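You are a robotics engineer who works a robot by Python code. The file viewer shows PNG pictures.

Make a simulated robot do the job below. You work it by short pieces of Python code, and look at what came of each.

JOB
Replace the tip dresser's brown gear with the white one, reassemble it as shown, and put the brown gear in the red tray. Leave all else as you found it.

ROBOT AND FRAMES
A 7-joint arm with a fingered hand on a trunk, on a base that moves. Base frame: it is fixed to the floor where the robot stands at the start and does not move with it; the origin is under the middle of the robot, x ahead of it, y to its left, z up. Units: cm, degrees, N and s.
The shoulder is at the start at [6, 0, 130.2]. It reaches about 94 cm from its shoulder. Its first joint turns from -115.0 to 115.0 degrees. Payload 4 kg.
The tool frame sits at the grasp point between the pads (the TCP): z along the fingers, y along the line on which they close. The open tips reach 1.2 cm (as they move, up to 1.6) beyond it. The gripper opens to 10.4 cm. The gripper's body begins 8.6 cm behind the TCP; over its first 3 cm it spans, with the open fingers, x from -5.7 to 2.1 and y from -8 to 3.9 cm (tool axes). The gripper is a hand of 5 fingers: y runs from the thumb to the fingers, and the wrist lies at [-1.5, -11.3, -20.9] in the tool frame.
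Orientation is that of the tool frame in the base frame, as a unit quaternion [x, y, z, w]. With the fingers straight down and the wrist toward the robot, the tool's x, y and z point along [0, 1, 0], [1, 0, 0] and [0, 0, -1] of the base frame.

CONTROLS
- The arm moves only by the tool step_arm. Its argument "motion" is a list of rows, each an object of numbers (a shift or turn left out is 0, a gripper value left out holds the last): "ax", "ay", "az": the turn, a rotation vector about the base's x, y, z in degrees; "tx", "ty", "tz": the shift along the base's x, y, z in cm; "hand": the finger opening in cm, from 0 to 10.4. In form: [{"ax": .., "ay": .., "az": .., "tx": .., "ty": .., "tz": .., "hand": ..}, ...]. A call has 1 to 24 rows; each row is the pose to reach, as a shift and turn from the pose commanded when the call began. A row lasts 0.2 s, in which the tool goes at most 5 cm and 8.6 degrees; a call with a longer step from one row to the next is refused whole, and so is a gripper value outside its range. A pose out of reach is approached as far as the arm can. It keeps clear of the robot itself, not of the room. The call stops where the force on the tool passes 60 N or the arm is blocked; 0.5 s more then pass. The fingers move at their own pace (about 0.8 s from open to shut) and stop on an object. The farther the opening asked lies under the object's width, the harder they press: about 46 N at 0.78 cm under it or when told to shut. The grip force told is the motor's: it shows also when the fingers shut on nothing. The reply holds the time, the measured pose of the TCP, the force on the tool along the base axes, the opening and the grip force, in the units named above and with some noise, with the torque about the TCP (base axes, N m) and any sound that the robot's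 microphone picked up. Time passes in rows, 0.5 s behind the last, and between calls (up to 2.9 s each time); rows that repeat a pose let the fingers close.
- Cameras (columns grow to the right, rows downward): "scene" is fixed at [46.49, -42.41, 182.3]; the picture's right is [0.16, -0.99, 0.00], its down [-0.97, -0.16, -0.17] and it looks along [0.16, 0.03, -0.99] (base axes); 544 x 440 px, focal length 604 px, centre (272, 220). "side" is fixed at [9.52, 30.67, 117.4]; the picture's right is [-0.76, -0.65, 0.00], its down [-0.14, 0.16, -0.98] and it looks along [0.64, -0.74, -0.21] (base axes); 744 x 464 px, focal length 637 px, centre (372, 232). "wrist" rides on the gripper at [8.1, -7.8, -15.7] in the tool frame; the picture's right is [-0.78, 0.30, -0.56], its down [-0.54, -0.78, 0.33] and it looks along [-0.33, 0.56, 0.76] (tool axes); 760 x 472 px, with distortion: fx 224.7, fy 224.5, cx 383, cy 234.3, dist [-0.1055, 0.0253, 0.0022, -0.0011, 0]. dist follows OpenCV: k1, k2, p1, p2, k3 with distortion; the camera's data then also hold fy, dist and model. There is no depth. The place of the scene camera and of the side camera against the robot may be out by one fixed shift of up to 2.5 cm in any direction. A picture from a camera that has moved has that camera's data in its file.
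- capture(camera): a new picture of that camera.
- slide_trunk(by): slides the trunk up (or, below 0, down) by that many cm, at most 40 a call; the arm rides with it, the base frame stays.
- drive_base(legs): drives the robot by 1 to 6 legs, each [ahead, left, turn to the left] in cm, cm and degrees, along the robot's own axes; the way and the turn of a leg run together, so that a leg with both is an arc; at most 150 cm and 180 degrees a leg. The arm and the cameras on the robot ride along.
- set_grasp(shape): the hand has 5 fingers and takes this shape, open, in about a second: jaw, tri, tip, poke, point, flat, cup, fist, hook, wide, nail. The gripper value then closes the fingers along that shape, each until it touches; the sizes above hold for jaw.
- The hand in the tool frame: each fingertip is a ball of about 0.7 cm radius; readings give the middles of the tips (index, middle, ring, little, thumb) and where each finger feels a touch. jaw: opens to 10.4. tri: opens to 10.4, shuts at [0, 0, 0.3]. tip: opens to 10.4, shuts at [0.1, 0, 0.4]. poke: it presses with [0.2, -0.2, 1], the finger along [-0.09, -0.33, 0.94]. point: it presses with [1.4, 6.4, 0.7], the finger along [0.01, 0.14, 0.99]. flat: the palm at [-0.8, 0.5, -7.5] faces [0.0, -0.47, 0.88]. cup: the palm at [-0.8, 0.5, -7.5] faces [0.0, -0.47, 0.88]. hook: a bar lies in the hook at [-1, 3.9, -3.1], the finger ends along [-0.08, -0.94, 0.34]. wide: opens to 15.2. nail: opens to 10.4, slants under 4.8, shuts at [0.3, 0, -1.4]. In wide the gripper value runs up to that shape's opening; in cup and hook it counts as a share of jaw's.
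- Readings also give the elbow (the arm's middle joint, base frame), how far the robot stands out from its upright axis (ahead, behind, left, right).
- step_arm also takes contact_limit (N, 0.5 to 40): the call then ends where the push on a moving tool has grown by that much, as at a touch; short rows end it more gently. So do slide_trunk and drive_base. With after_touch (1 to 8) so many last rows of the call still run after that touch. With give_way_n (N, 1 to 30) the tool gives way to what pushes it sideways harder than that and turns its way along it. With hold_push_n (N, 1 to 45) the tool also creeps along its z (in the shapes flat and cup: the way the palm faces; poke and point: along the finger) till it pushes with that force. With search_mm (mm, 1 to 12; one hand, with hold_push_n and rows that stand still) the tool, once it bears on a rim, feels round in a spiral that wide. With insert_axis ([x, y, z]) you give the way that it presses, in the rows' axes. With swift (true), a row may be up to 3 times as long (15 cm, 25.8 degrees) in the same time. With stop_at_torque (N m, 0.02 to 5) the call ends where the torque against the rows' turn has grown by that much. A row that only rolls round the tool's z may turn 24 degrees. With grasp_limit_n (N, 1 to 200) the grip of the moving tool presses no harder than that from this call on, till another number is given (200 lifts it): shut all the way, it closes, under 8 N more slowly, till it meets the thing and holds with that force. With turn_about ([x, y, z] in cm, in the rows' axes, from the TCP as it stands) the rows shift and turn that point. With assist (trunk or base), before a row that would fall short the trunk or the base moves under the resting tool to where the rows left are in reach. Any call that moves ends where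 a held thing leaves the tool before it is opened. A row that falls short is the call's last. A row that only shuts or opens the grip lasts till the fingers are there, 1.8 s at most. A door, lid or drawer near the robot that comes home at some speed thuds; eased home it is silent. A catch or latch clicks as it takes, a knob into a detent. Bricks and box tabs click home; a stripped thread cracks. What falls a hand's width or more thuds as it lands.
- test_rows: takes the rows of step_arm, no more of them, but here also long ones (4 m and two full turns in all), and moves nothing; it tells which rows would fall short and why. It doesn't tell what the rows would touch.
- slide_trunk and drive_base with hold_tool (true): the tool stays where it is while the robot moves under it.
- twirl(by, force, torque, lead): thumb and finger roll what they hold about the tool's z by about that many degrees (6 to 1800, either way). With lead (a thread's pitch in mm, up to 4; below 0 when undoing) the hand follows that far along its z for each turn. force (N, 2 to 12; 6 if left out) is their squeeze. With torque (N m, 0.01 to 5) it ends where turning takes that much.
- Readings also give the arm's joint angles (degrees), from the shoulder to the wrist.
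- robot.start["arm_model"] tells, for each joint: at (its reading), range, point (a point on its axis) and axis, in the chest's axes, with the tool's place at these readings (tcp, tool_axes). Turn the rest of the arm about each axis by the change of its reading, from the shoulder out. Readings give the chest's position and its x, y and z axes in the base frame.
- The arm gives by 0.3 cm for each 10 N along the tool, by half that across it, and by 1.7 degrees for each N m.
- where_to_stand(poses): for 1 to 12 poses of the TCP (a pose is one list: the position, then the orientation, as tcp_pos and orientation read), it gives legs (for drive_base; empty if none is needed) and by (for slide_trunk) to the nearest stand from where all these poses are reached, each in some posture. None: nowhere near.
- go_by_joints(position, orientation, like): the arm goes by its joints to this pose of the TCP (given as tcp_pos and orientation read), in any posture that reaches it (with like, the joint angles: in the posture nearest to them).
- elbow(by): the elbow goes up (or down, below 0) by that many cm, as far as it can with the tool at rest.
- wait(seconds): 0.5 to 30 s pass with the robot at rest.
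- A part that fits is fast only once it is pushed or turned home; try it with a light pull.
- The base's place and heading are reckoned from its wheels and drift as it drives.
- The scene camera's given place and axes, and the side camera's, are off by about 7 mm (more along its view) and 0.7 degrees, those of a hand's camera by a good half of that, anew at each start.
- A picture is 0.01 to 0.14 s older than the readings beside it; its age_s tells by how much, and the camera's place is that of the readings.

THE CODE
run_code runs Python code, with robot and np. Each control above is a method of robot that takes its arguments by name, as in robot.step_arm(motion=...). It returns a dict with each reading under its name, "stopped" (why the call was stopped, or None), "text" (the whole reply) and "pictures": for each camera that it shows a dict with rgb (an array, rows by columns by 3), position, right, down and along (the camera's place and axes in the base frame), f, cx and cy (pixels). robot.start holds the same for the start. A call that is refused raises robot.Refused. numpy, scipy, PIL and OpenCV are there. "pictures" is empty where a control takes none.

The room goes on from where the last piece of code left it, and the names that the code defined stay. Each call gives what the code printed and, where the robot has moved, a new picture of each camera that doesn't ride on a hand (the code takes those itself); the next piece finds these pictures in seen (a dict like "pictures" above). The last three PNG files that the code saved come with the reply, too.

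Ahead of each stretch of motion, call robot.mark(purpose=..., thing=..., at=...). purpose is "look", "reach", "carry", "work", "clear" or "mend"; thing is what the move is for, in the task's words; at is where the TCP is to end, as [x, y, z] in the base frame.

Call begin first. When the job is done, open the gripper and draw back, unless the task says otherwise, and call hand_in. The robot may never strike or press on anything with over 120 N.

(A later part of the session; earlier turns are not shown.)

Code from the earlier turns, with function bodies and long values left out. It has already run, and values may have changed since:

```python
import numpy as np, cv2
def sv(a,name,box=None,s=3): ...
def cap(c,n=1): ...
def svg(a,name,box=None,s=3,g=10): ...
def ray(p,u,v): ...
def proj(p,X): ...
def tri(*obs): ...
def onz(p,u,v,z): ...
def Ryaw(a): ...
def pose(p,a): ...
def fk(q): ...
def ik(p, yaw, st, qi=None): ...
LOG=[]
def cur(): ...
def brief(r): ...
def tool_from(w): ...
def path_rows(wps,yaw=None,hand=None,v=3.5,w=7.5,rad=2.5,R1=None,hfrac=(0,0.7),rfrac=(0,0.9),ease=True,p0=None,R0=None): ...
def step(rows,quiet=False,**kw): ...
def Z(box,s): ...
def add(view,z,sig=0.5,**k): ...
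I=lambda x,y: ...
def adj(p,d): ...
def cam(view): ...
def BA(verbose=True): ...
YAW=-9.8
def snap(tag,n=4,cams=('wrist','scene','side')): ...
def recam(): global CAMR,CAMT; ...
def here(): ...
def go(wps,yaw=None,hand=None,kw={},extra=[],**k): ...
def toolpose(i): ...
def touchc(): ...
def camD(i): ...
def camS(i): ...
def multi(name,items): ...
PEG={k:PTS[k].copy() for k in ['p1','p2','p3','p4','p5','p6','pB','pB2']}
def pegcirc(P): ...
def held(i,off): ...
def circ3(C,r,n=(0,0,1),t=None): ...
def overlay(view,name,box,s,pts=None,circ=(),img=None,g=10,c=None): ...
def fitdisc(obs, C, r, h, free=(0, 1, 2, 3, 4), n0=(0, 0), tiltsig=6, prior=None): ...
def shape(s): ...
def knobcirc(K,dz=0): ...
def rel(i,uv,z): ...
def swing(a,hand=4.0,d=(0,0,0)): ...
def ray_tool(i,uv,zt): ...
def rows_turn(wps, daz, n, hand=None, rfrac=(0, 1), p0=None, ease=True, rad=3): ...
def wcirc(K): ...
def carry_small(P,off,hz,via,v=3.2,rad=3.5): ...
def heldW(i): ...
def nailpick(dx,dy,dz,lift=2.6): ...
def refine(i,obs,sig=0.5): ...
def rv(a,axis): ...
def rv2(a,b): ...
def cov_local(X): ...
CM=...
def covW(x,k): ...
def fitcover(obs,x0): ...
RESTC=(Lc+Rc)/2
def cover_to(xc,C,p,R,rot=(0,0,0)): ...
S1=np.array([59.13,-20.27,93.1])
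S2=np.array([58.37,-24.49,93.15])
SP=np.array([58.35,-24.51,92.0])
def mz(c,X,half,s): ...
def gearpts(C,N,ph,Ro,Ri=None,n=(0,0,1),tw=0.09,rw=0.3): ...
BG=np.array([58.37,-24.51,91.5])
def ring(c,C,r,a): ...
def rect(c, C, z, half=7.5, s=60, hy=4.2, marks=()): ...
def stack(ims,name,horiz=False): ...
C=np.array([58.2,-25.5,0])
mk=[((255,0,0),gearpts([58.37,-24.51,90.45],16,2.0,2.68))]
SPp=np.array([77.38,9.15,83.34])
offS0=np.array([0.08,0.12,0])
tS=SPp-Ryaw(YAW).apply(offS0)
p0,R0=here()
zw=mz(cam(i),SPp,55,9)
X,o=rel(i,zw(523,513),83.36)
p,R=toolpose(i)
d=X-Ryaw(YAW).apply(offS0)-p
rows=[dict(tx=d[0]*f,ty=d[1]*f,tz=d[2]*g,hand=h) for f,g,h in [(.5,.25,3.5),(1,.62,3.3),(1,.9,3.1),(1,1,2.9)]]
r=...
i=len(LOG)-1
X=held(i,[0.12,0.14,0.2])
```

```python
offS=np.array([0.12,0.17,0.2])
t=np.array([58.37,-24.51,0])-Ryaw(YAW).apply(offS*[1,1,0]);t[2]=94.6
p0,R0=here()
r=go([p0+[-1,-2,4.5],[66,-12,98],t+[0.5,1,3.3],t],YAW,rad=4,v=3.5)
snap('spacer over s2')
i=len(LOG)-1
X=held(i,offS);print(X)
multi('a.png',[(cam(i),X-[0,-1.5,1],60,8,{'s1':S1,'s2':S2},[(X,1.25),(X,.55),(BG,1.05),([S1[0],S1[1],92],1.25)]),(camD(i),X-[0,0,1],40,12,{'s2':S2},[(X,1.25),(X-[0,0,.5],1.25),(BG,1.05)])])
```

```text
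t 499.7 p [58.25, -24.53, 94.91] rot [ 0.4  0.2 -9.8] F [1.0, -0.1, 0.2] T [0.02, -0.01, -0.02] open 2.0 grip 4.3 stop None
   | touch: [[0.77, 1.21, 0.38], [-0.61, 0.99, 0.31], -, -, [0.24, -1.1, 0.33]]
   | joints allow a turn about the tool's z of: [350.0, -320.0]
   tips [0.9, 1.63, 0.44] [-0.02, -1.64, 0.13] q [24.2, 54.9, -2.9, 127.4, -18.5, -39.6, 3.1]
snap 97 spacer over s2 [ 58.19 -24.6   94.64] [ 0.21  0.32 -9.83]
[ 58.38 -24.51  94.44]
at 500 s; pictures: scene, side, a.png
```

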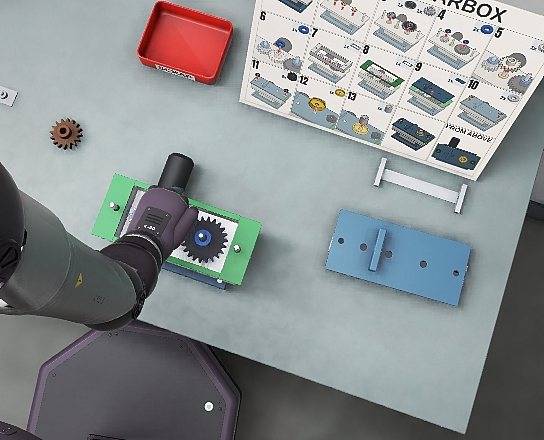

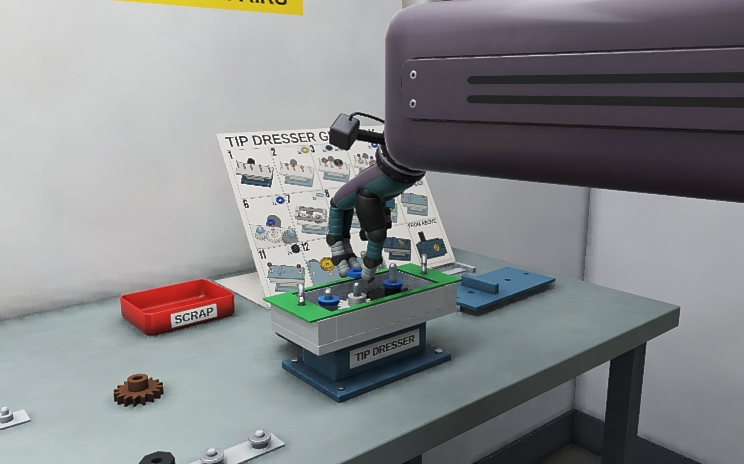

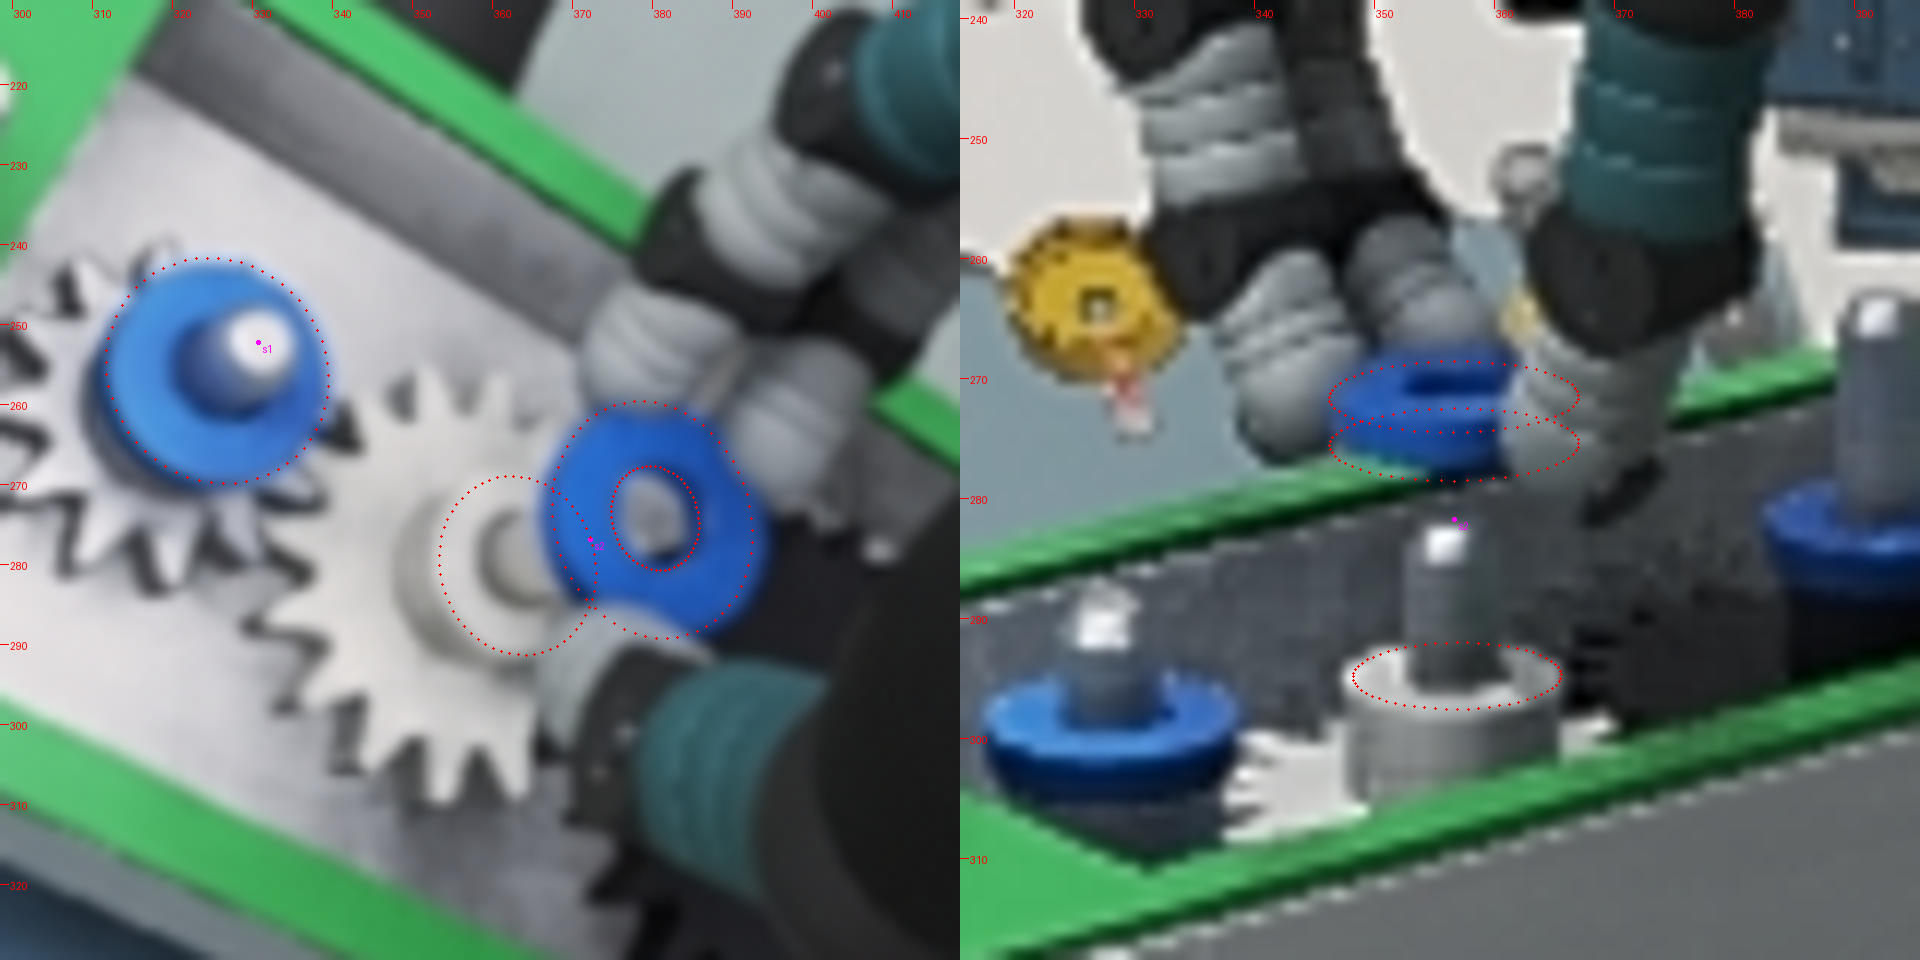

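```python
r=step([dict(tz=z,ty=0.03) for z in np.arange(-.3,-2.85,-.31)],contact_limit=3)
snap('spacer on s2')
i=len(LOG)-1
X=held(i,offS);print(X)
multi('a.png',[(cam(i),X-[0,-1.5,0],60,8,{'s1':S1,'s2':S2},[(X,1.25),(X,.55),([S1[0],S1[1],92],1.25)]),(camD(i),SP,40,12,{'s2':S2},[(SP,1.25),(SP-[0,0,.5],1.25)])])
```

```text
t 502.2 p [58.22, -24.49, 92.11] rot [  0.3   0.2 -10. ] F [0.2, -1.4, 2.4] T [-0.03, -0.03, -0.01] open 2.02 grip 5.2 stop None
   | touch: [[0.81, 1.28, 0.34], [-0.61, 1.23, 0.42], -, -, [0.15, -1.13, 0.22]]
   | joints allow a turn about the tool's z of: [350.0, -320.0]
   tips [0.94, 1.61, 0.42] [0.06, -1.66, 0.29] q [23.6, 60.3, -3.1, 125.0, -17.1, -42.7, 2.2]
snap 98 spacer on s2 [ 58.33 -24.57  92.14] [ 0.17  0.23 -9.81]
[ 58.52 -24.48  91.94]
at 502 s; pictures: scene, side, a.png
```

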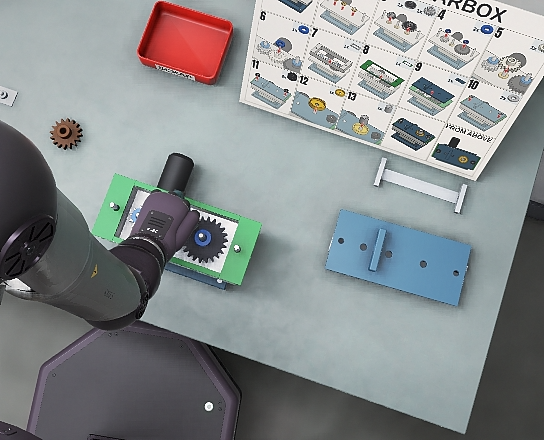

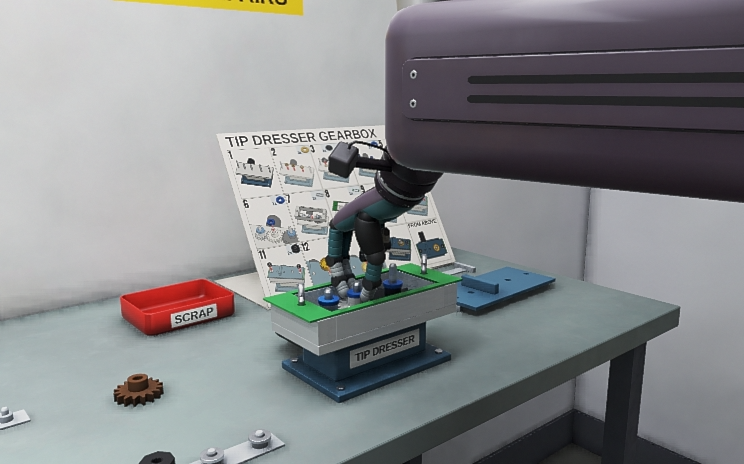

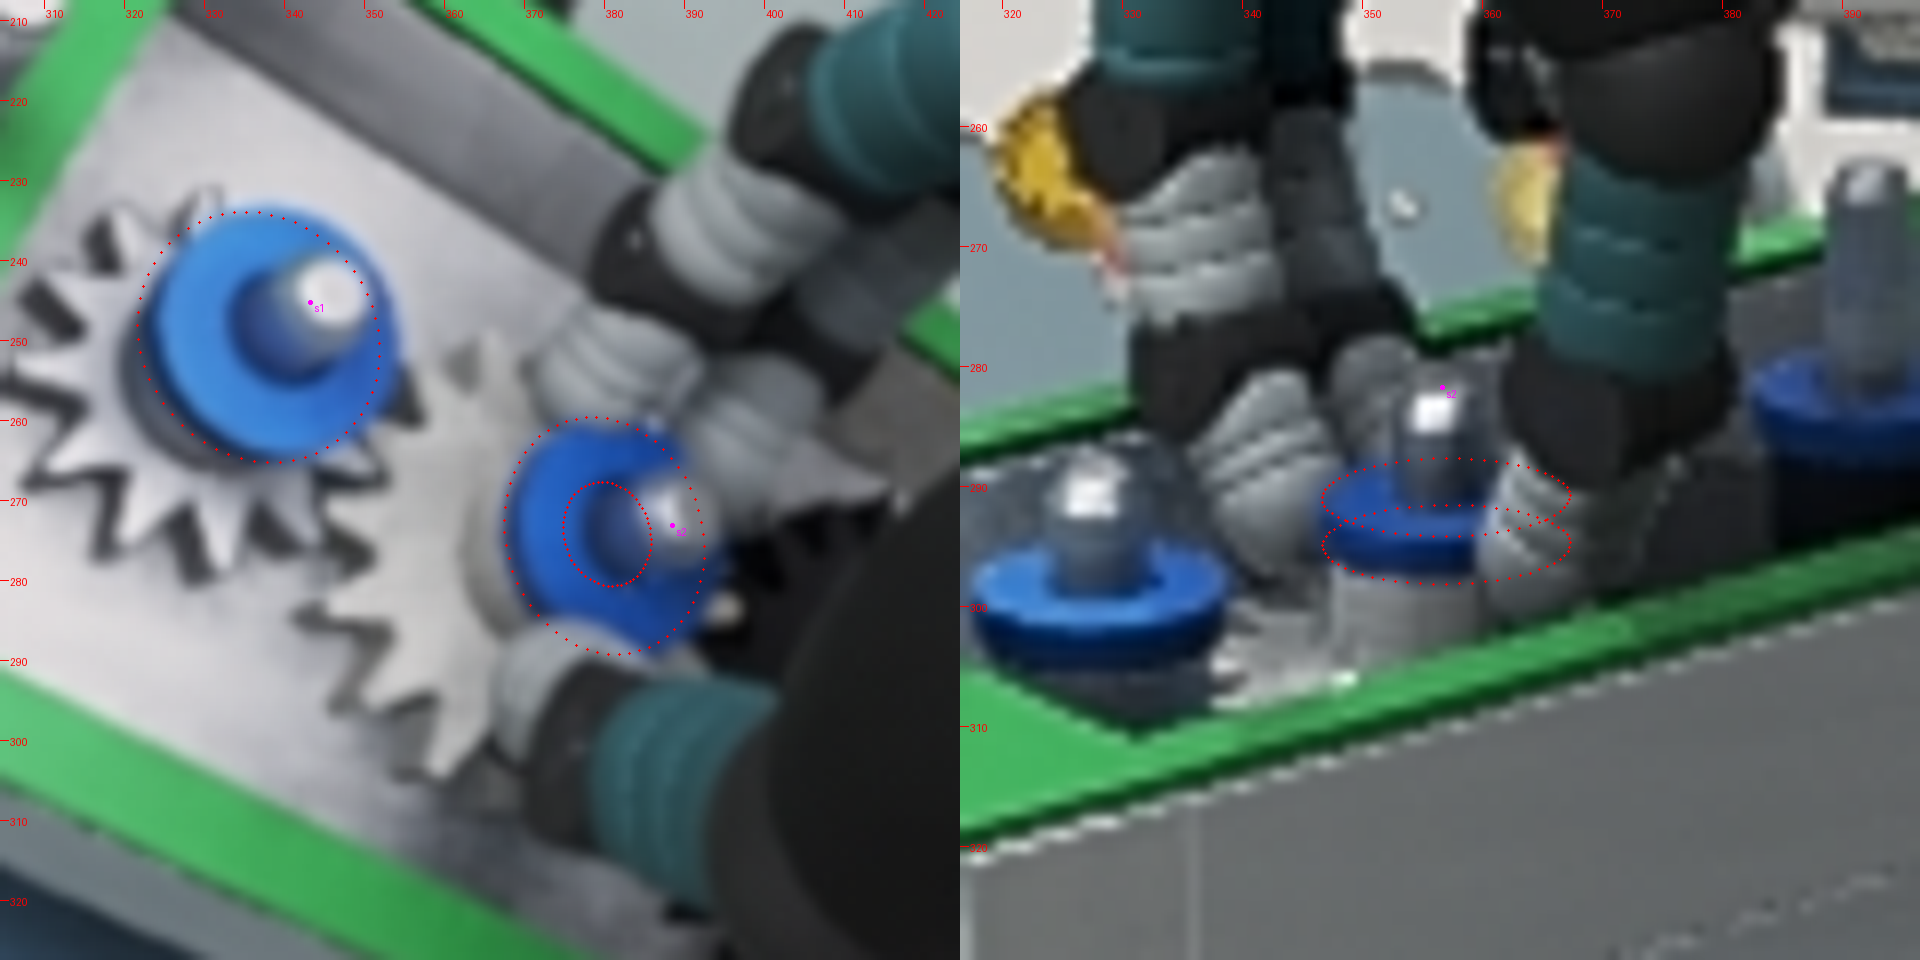

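```python
svg(LOG[98]['scene']['rgb'],'a.png',(315,200,485,315),9,10)
svg(LOG[98]['side']['rgb'],'b.png',(445,255,565,325),12,10)
```

```text
at 502 s; pictures: a.png, b.png
```

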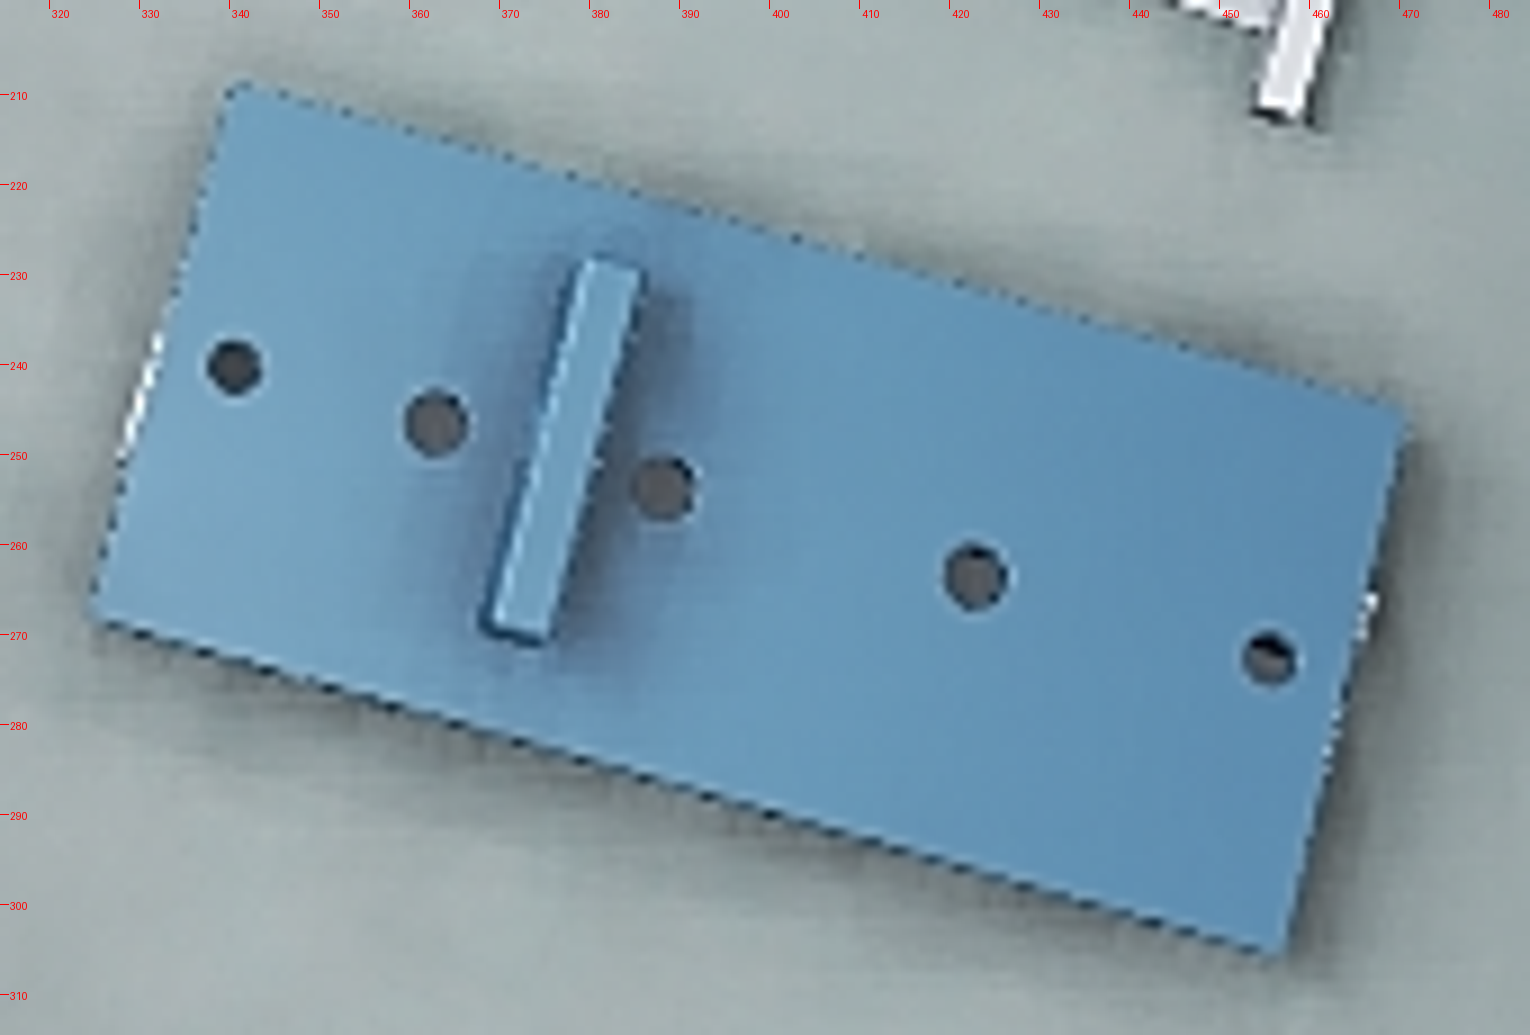

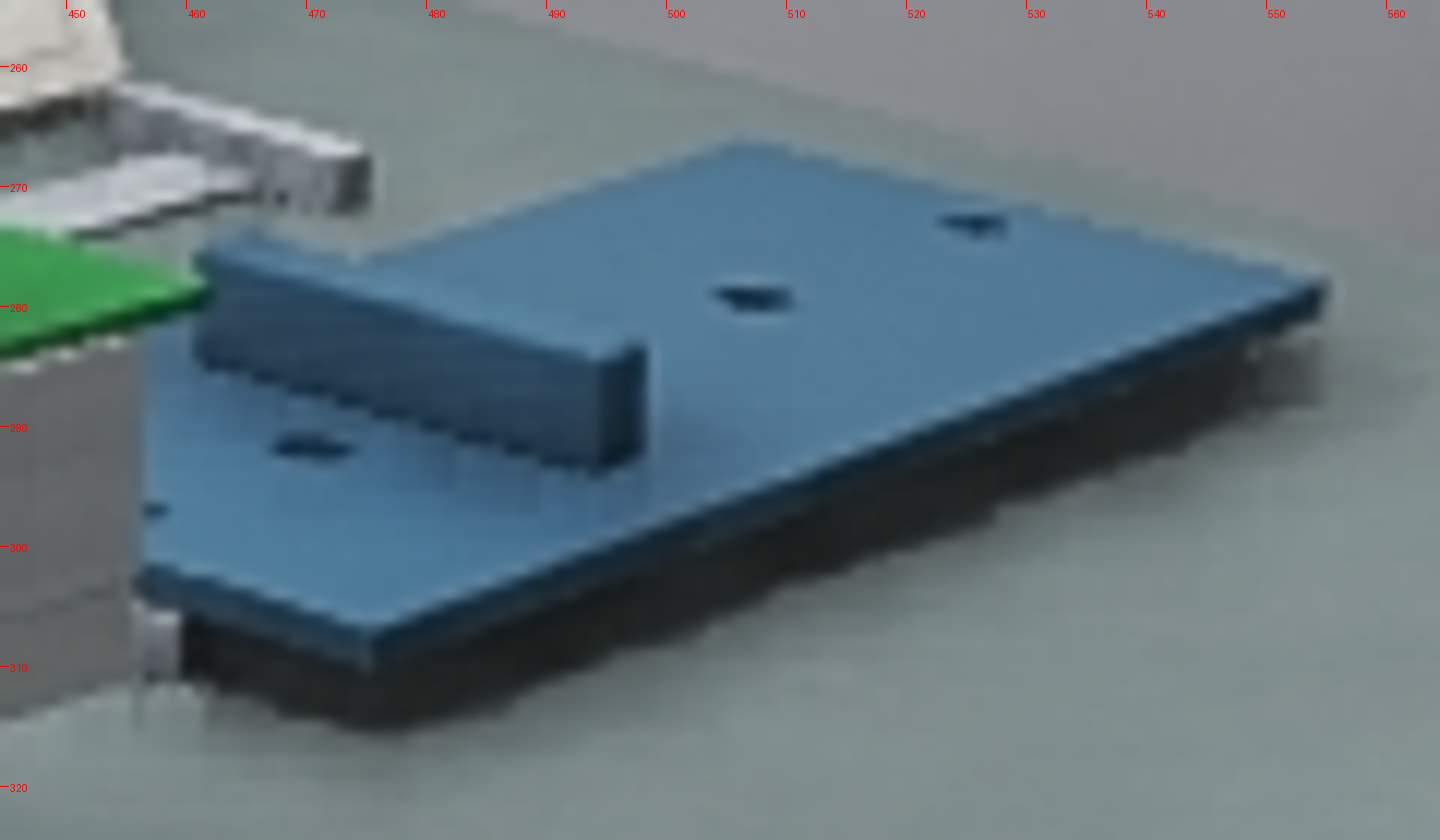

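```python
zs=Z((315,200),9);zd=Z((445,255),12);i=98
obs=[(camS(i),'BL',zs(230,79),1),(camS(i),'BR',zs(1410,412),1),(camS(i),'FR',zs(1285,955),1),(camS(i),'FL',zs(88,612),1),(camS(i),'hL',zs(235,367),1),(camS(i),'h1',zs(436,423),1),(camS(i),'h2',zs(664,489),1),(camS(i),'h3',zs(976,577),1),(camS(i),'hR',zs(1270,659),1),
(camD(i),'FL',zd(370,628),1),(camD(i),'FR',zd(1332,278),1),(camD(i),'BR',zd(745,135),1),(camD(i),'hR',zd(973,223),1),(camD(i),'h3',zd(753,298),1),(camD(i),'h1',zd(314,447),1)]
xr=fitcover(obs,np.r_[RESTC+[0,0,.5],0,0,3])
ribc=covW(xr,(CM['ribB']+CM['ribF'])/2);print('rib top centre',ribc)
for k in (74,75):
    p,R=toolpose(k);print(k,p,LOG[k]['r']['tcp_pos'],'rib in tool',R.inv().apply(ribc-p), 'rib dir',R.inv().apply(covW(xr,'ribB')-covW(xr,'ribF'))/6.8,'normal',R.inv().apply([0,0,1]))
# the seated cover for comparison, from the first grasp
for k in range(64,73): print(k,LOG[k]['tag'],LOG[k]['r']['tcp_pos'],LOG[k]['r']['opening'],LOG[k]['r']['gripper_force'],LOG[k]['r'].get('touch'))
```

```text
cover [ 60.45 -60.82  83.64] rot about XH,YH,z [-0.1  0.   3. ] res [ 0.3  0.1  0.1 -0.2 -0.   0.1 -0.   0.3  0.1 -0.2 -0.3 -0.  -0.1  0.  -0.4  0.1  0.3 -0.2 -0.  -0.  -0.4 -0.   0.3  0.1 -0.  -0.1  0.3  0.  -0.3
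 -0. ]
rib top centre [ 60.87 -57.13  85.42]
74 [ 61.58 -57.4   85.15] [61.54, -57.16, 85.17] rib in tool [-0.72 -0.18 -0.29] rib dir [ 0.99  0.09 -0.02] normal [-0.04  0.24 -0.97]
75 [ 61.62 -57.49  85.21] [61.49, -57.41, 85.26] rib in tool [-0.77 -0.28 -0.26] rib dir [ 0.99  0.09 -0.02] normal [-0.04  0.25 -0.97]
64 overcover [58.31, -25.54, 95.28] 12.11 0.1 None
65 covergrip [58.37, -25.49, 92.92] 9.99 24.9 [[0.65, 4.81, 0.23], [-1.12, 4.77, 0.39], [-2.78, 4.82, 0.17], None, [-0.03, -5.45, 0.24]]
66 coverlift [58.65, -25.65, 93.85] 9.06 5.1 [[0.62, 3.96, 1.18], None, None, None, [-0.24, -3.45, 1.23]]
67 overrib [59.32, -22.44, 95.87] 2.35 0.1 None
68 ribgrip [59.42, -22.51, 94.1] 0.63 35.0 [[0.78, 0.7, 0.3], [-1.12, 0.69, 0.29], [-2.8, 0.63, 0.1], None, [0.04, -0.48, 0.31]]
69 coverlift [59.37, -22.54, 95.01] 0.64 35.5 [[0.54, 0.69, 0.22], [-0.85, 0.66, 0.3], [-2.78, 0.67, 0.03], None, [0.03, -0.52, 0.35]]
70 coverlift2 [59.45, -22.6, 95.46] 0.6 35.1 [[0.58, 0.7, 0.24], [-1.03, 0.75, 0.27], [-2.89, 0.86, 0.01], None, [-0.08, -0.54, 0.33]]
71 coverlift3 [59.42, -22.52, 95.75] 0.6 35.3 [[0.54, 0.78, 0.29], [-0.99, 0.69, 0.27], [-2.81, 0.71, -0.09], None, [0.11, -0.49, 0.25]]
72 coverfree [59.47, -22.45, 98.6] 0.55 34.6 [[0.67, 0.89, 0.29], [-0.92, 0.52, 0.21], [-2.63, 0.29, -0.25], None, [0.16, -0.45, 0.3]]
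at 502 s; pictures: none, as the robot has not moved
```

```python
robot.mark(purpose='clear',thing='blue spacer on the middle shaft',at=[58.3,-25,98])
step([dict(hand=2.5,tz=0.05),dict(hand=3.1,tz=0.1),dict(hand=3.3,tz=0.8),dict(hand=3.5,tz=2.5),dict(hand=4,tz=4.5,ty=-0.5),dict(hand=4.5,tz=6,ty=-1.5)],quiet=True)
RG=toolpose(74)[1];PG=np.array([61.56,-57.36,85.2])
robot.mark(purpose='reach',thing='blue cover, by its rib',at=[float(v) for v in PG])
shape('jaw')
p0,R0=here()
wps=[[60.5,-45,99],PG+[0,0.5,8],PG+[0,0,2.6]]
rows=path_rows(wps,None,2.0,p0=p0,R0=R0,R1=RG,rad=6,rfrac=(0,0.85));print(len(rows),robot.test_rows(motion=rows)['text'])
r=go(wps,None,2.0,R1=RG,rad=6,rfrac=(0,0.85))
snap('over rib2')
i=len(LOG)-1
def covpts(x,keys=('BL','BR','FL','FR','hL','h1','h2','h3','hR','ribB','ribF')): return {k:covW(x,k) for k in keys}
multi('a.png',[(cam(i),ribc,110,4,covpts(xr),[]),(cam(75),ribc,110,4,covpts(xr),[])])
multi('b.png',[(camD(i),SP,60,9,{},[(SP,1.25)]),(camS(i),SP-[0,3,0],70,6,{},[])])
```

```text
17 every row is in reach
fingertips at the last pose, as now bent (base frame): [[62.1, -63.1, 89.0], [60.4, -63.0, 89.0], [58.7, -62.6, 89.3], [57.3, -61.7, 90.9], [61.7, -51.6, 86.2]]
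t 509.7 p [61.79, -57.13, 87.89] rot [-13.1  -9.1 -91.1] F [-0.1, -0.7, 0.0] T [0.03, 0.02, -0.02] open 1.88 grip 0.1 stop None
   | joints allow a turn about the tool's z of: [10.0, 0.0]
   tips [0.67, 1.77, 0.38] [0.09, -1.81, 0.34] q [-4.2, 108.5, -69.2, 77.2, 69.7, 19.4, 39.6]
snap 99 over rib2 [ 61.76 -57.21  87.85] [-13.34  -8.96 -91.14]
at 510 s; pictures: scene, side, a.png, b.png
```

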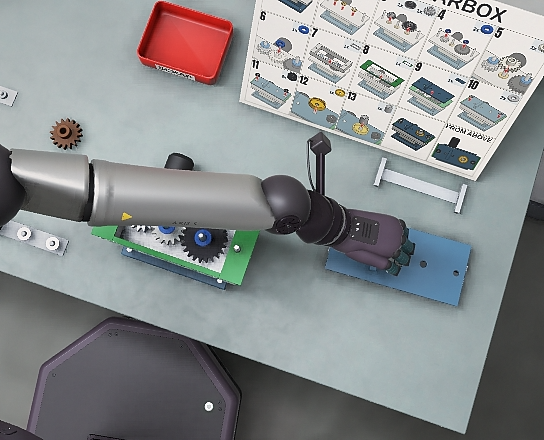

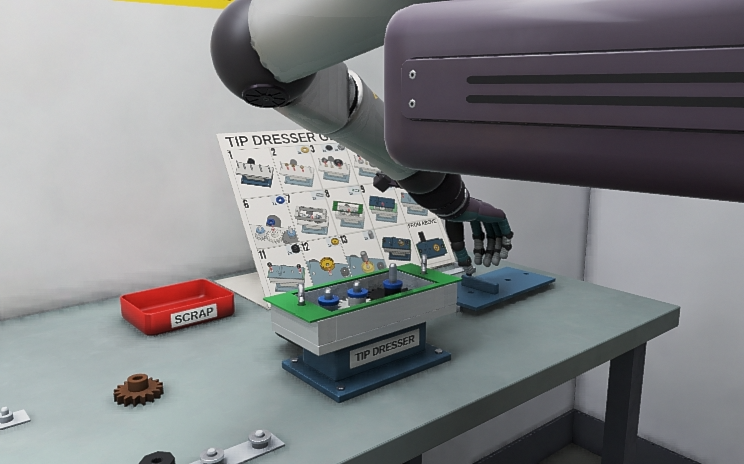

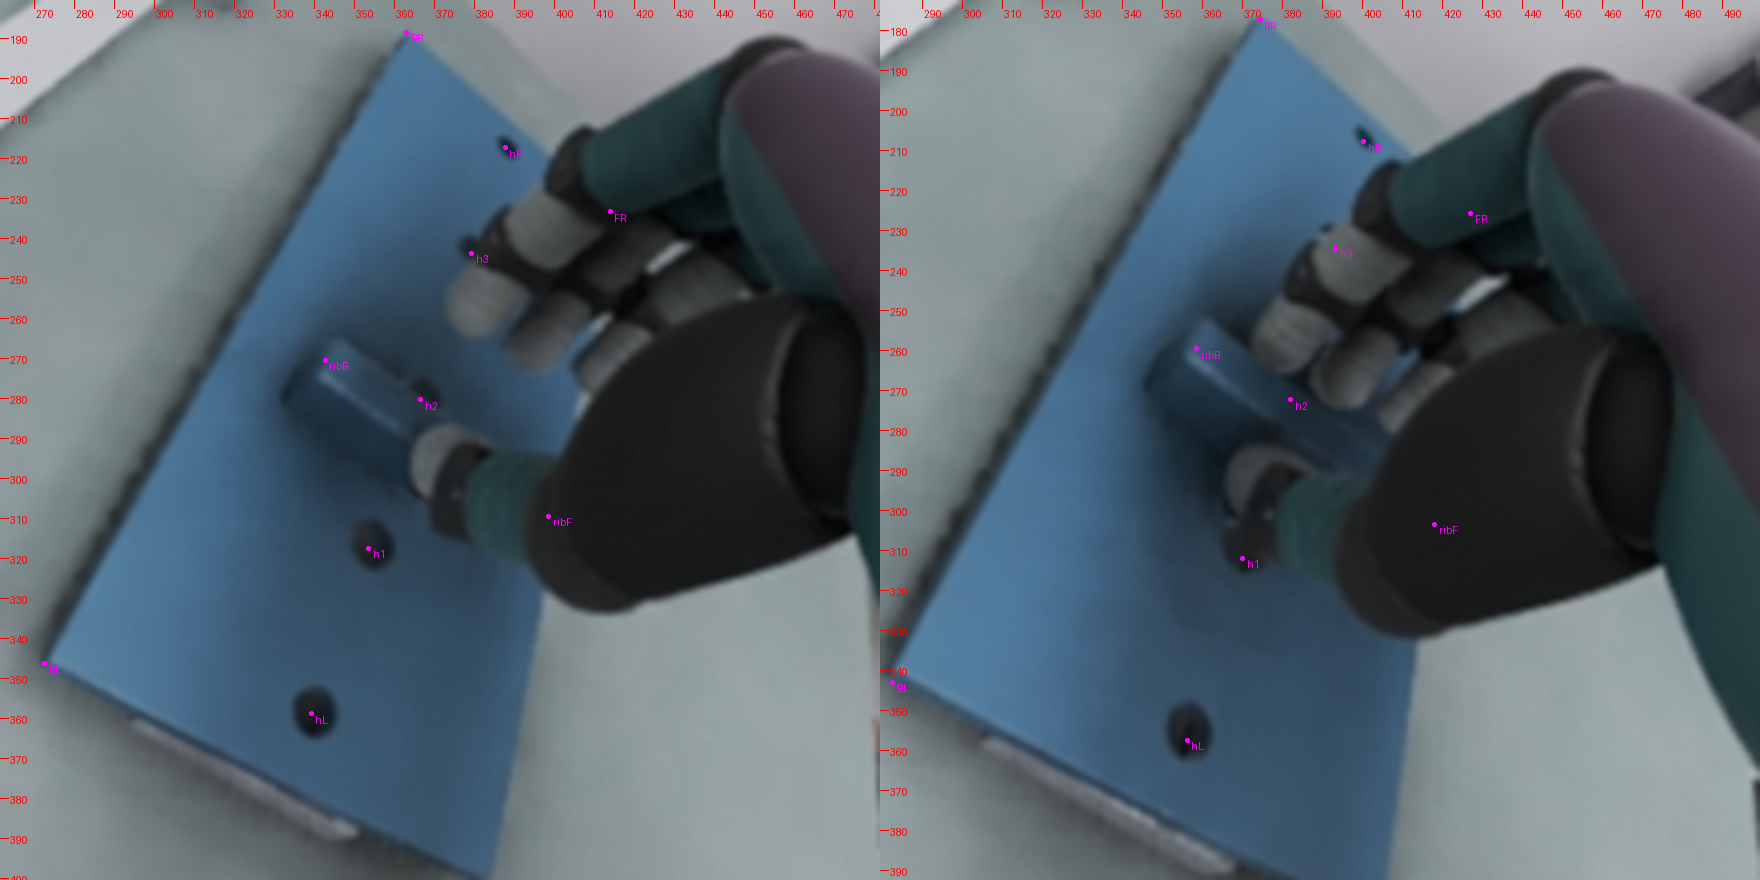

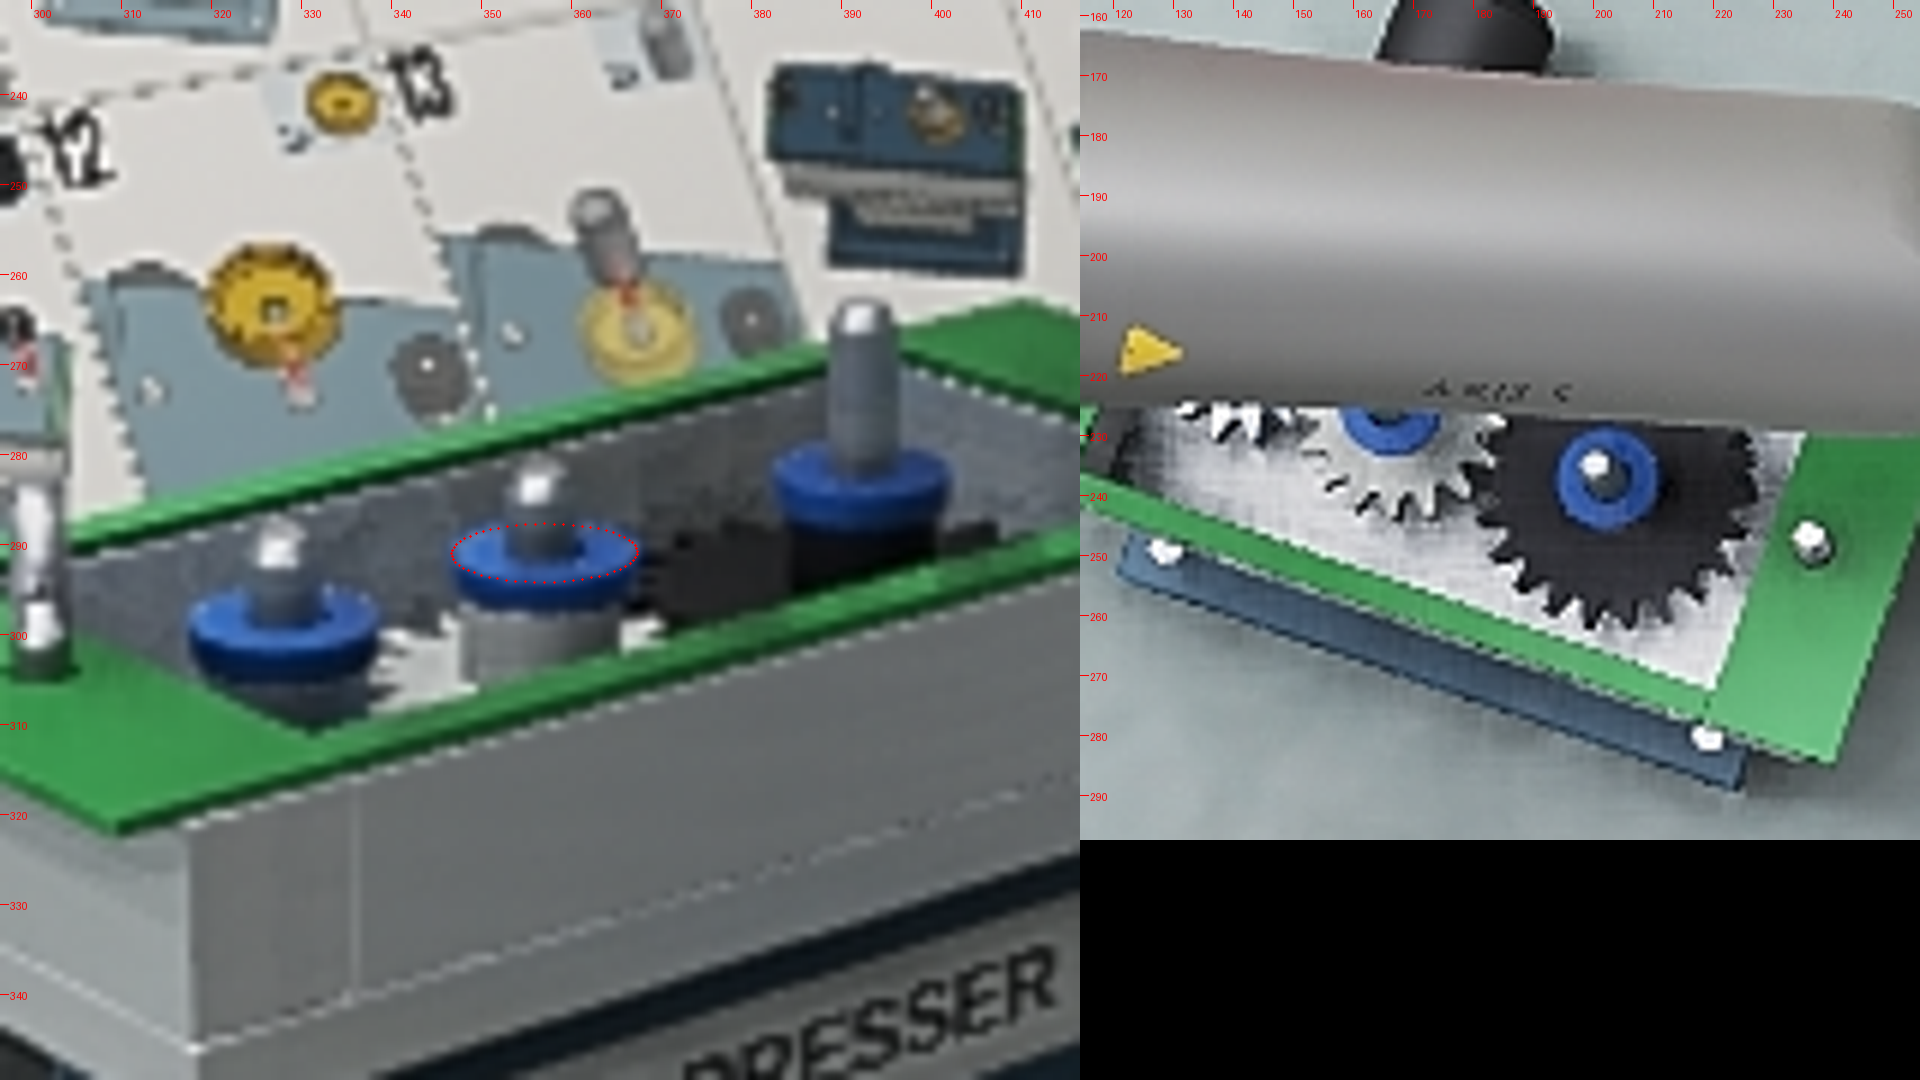

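```python
p,R=here();d=np.array([61.55,-57.25,85.2])-p;print(d)
rows=[dict(tx=d[0]*f,ty=d[1]*f,tz=d[2]*g+e,hand=h) for f,g,e,h in [(.6,.25,0,1.9),(1,.6,0.1,1.8),(1,.9,0.2,1.7),(1,1,0.22,1.5),(1,1,0.08,1.0),(1,1,0,0),(1,1,0,0),(1,1,0,0)]]
r=step(rows,grasp_limit_n=35)
snap('rib grip2')
robot.mark(purpose='carry',thing='blue cover onto the studs',at=[59.2,-22.6,94.2])
r=step([dict(tz=z) for z in (.2,.6,1.2,1.9,2.5)])
snap('cover up2')
i=len(LOG)-1
svg(LOG[i]['scene']['rgb'],'a.png',(300,180,490,325),7,10)
svg(LOG[i]['side']['rgb'],'b.png',(400,220,580,330),8,10)
svg(LOG[i]['wrist']['rgb'],'c.png',(230,150,470,440),4,10)
```

```text
[-0.22 -0.08 -2.67]
t 511.7 p [61.44, -57.32, 85.34] rot [-13.2  -9.  -90.9] F [1.2, 0.9, 2.4] T [0.04, 0.02, 0.11] open 0.72 grip 34.9 stop None
   | mean force: [0.54, 0.56, 1.33]
   | touch: [[0.42, 0.82, 0.31], [-0.99, 0.68, 0.17], [-2.67, 0.53, 0.14], -, [0.0, -0.55, 0.32]]
   | joints allow a turn about the tool's z of: [0.0, 0.0]
   tips [0.5, 1.31, 0.39] [0.11, -0.89, 0.16] q [-3.3, 111.9, -69.3, 74.2, 69.1, 18.9, 42.9]
snap 100 rib grip2 [ 61.45 -57.55  85.28] [-13.35  -8.86 -90.8 ]
t 513.2 p [61.43, -57.33, 87.53] rot [-12.9  -9.  -91. ] F [1.3, 0.0, -2.9] T [0.14, -0.03, -0.01] open 0.55 grip 34.4 stop None
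   | touch: [[0.7, 0.88, 0.32], [-1.1, 0.71, 0.4], [-2.85, 0.44, 0.56], -, [0.19, -0.37, 0.33]]
   | joints allow a turn about the tool's z of: [10.0, 0.0]
   tips [0.72, 1.29, 0.54] [0.16, -0.85, 0.05] q [-3.4, 107.6, -67.9, 77.4, 69.0, 18.2, 38.9]
snap 101 cover up2 [ 61.45 -57.61  87.61] [-13.13  -8.9  -90.95]
at 513 s; pictures: scene, side, a.png, b.png, c.png
```

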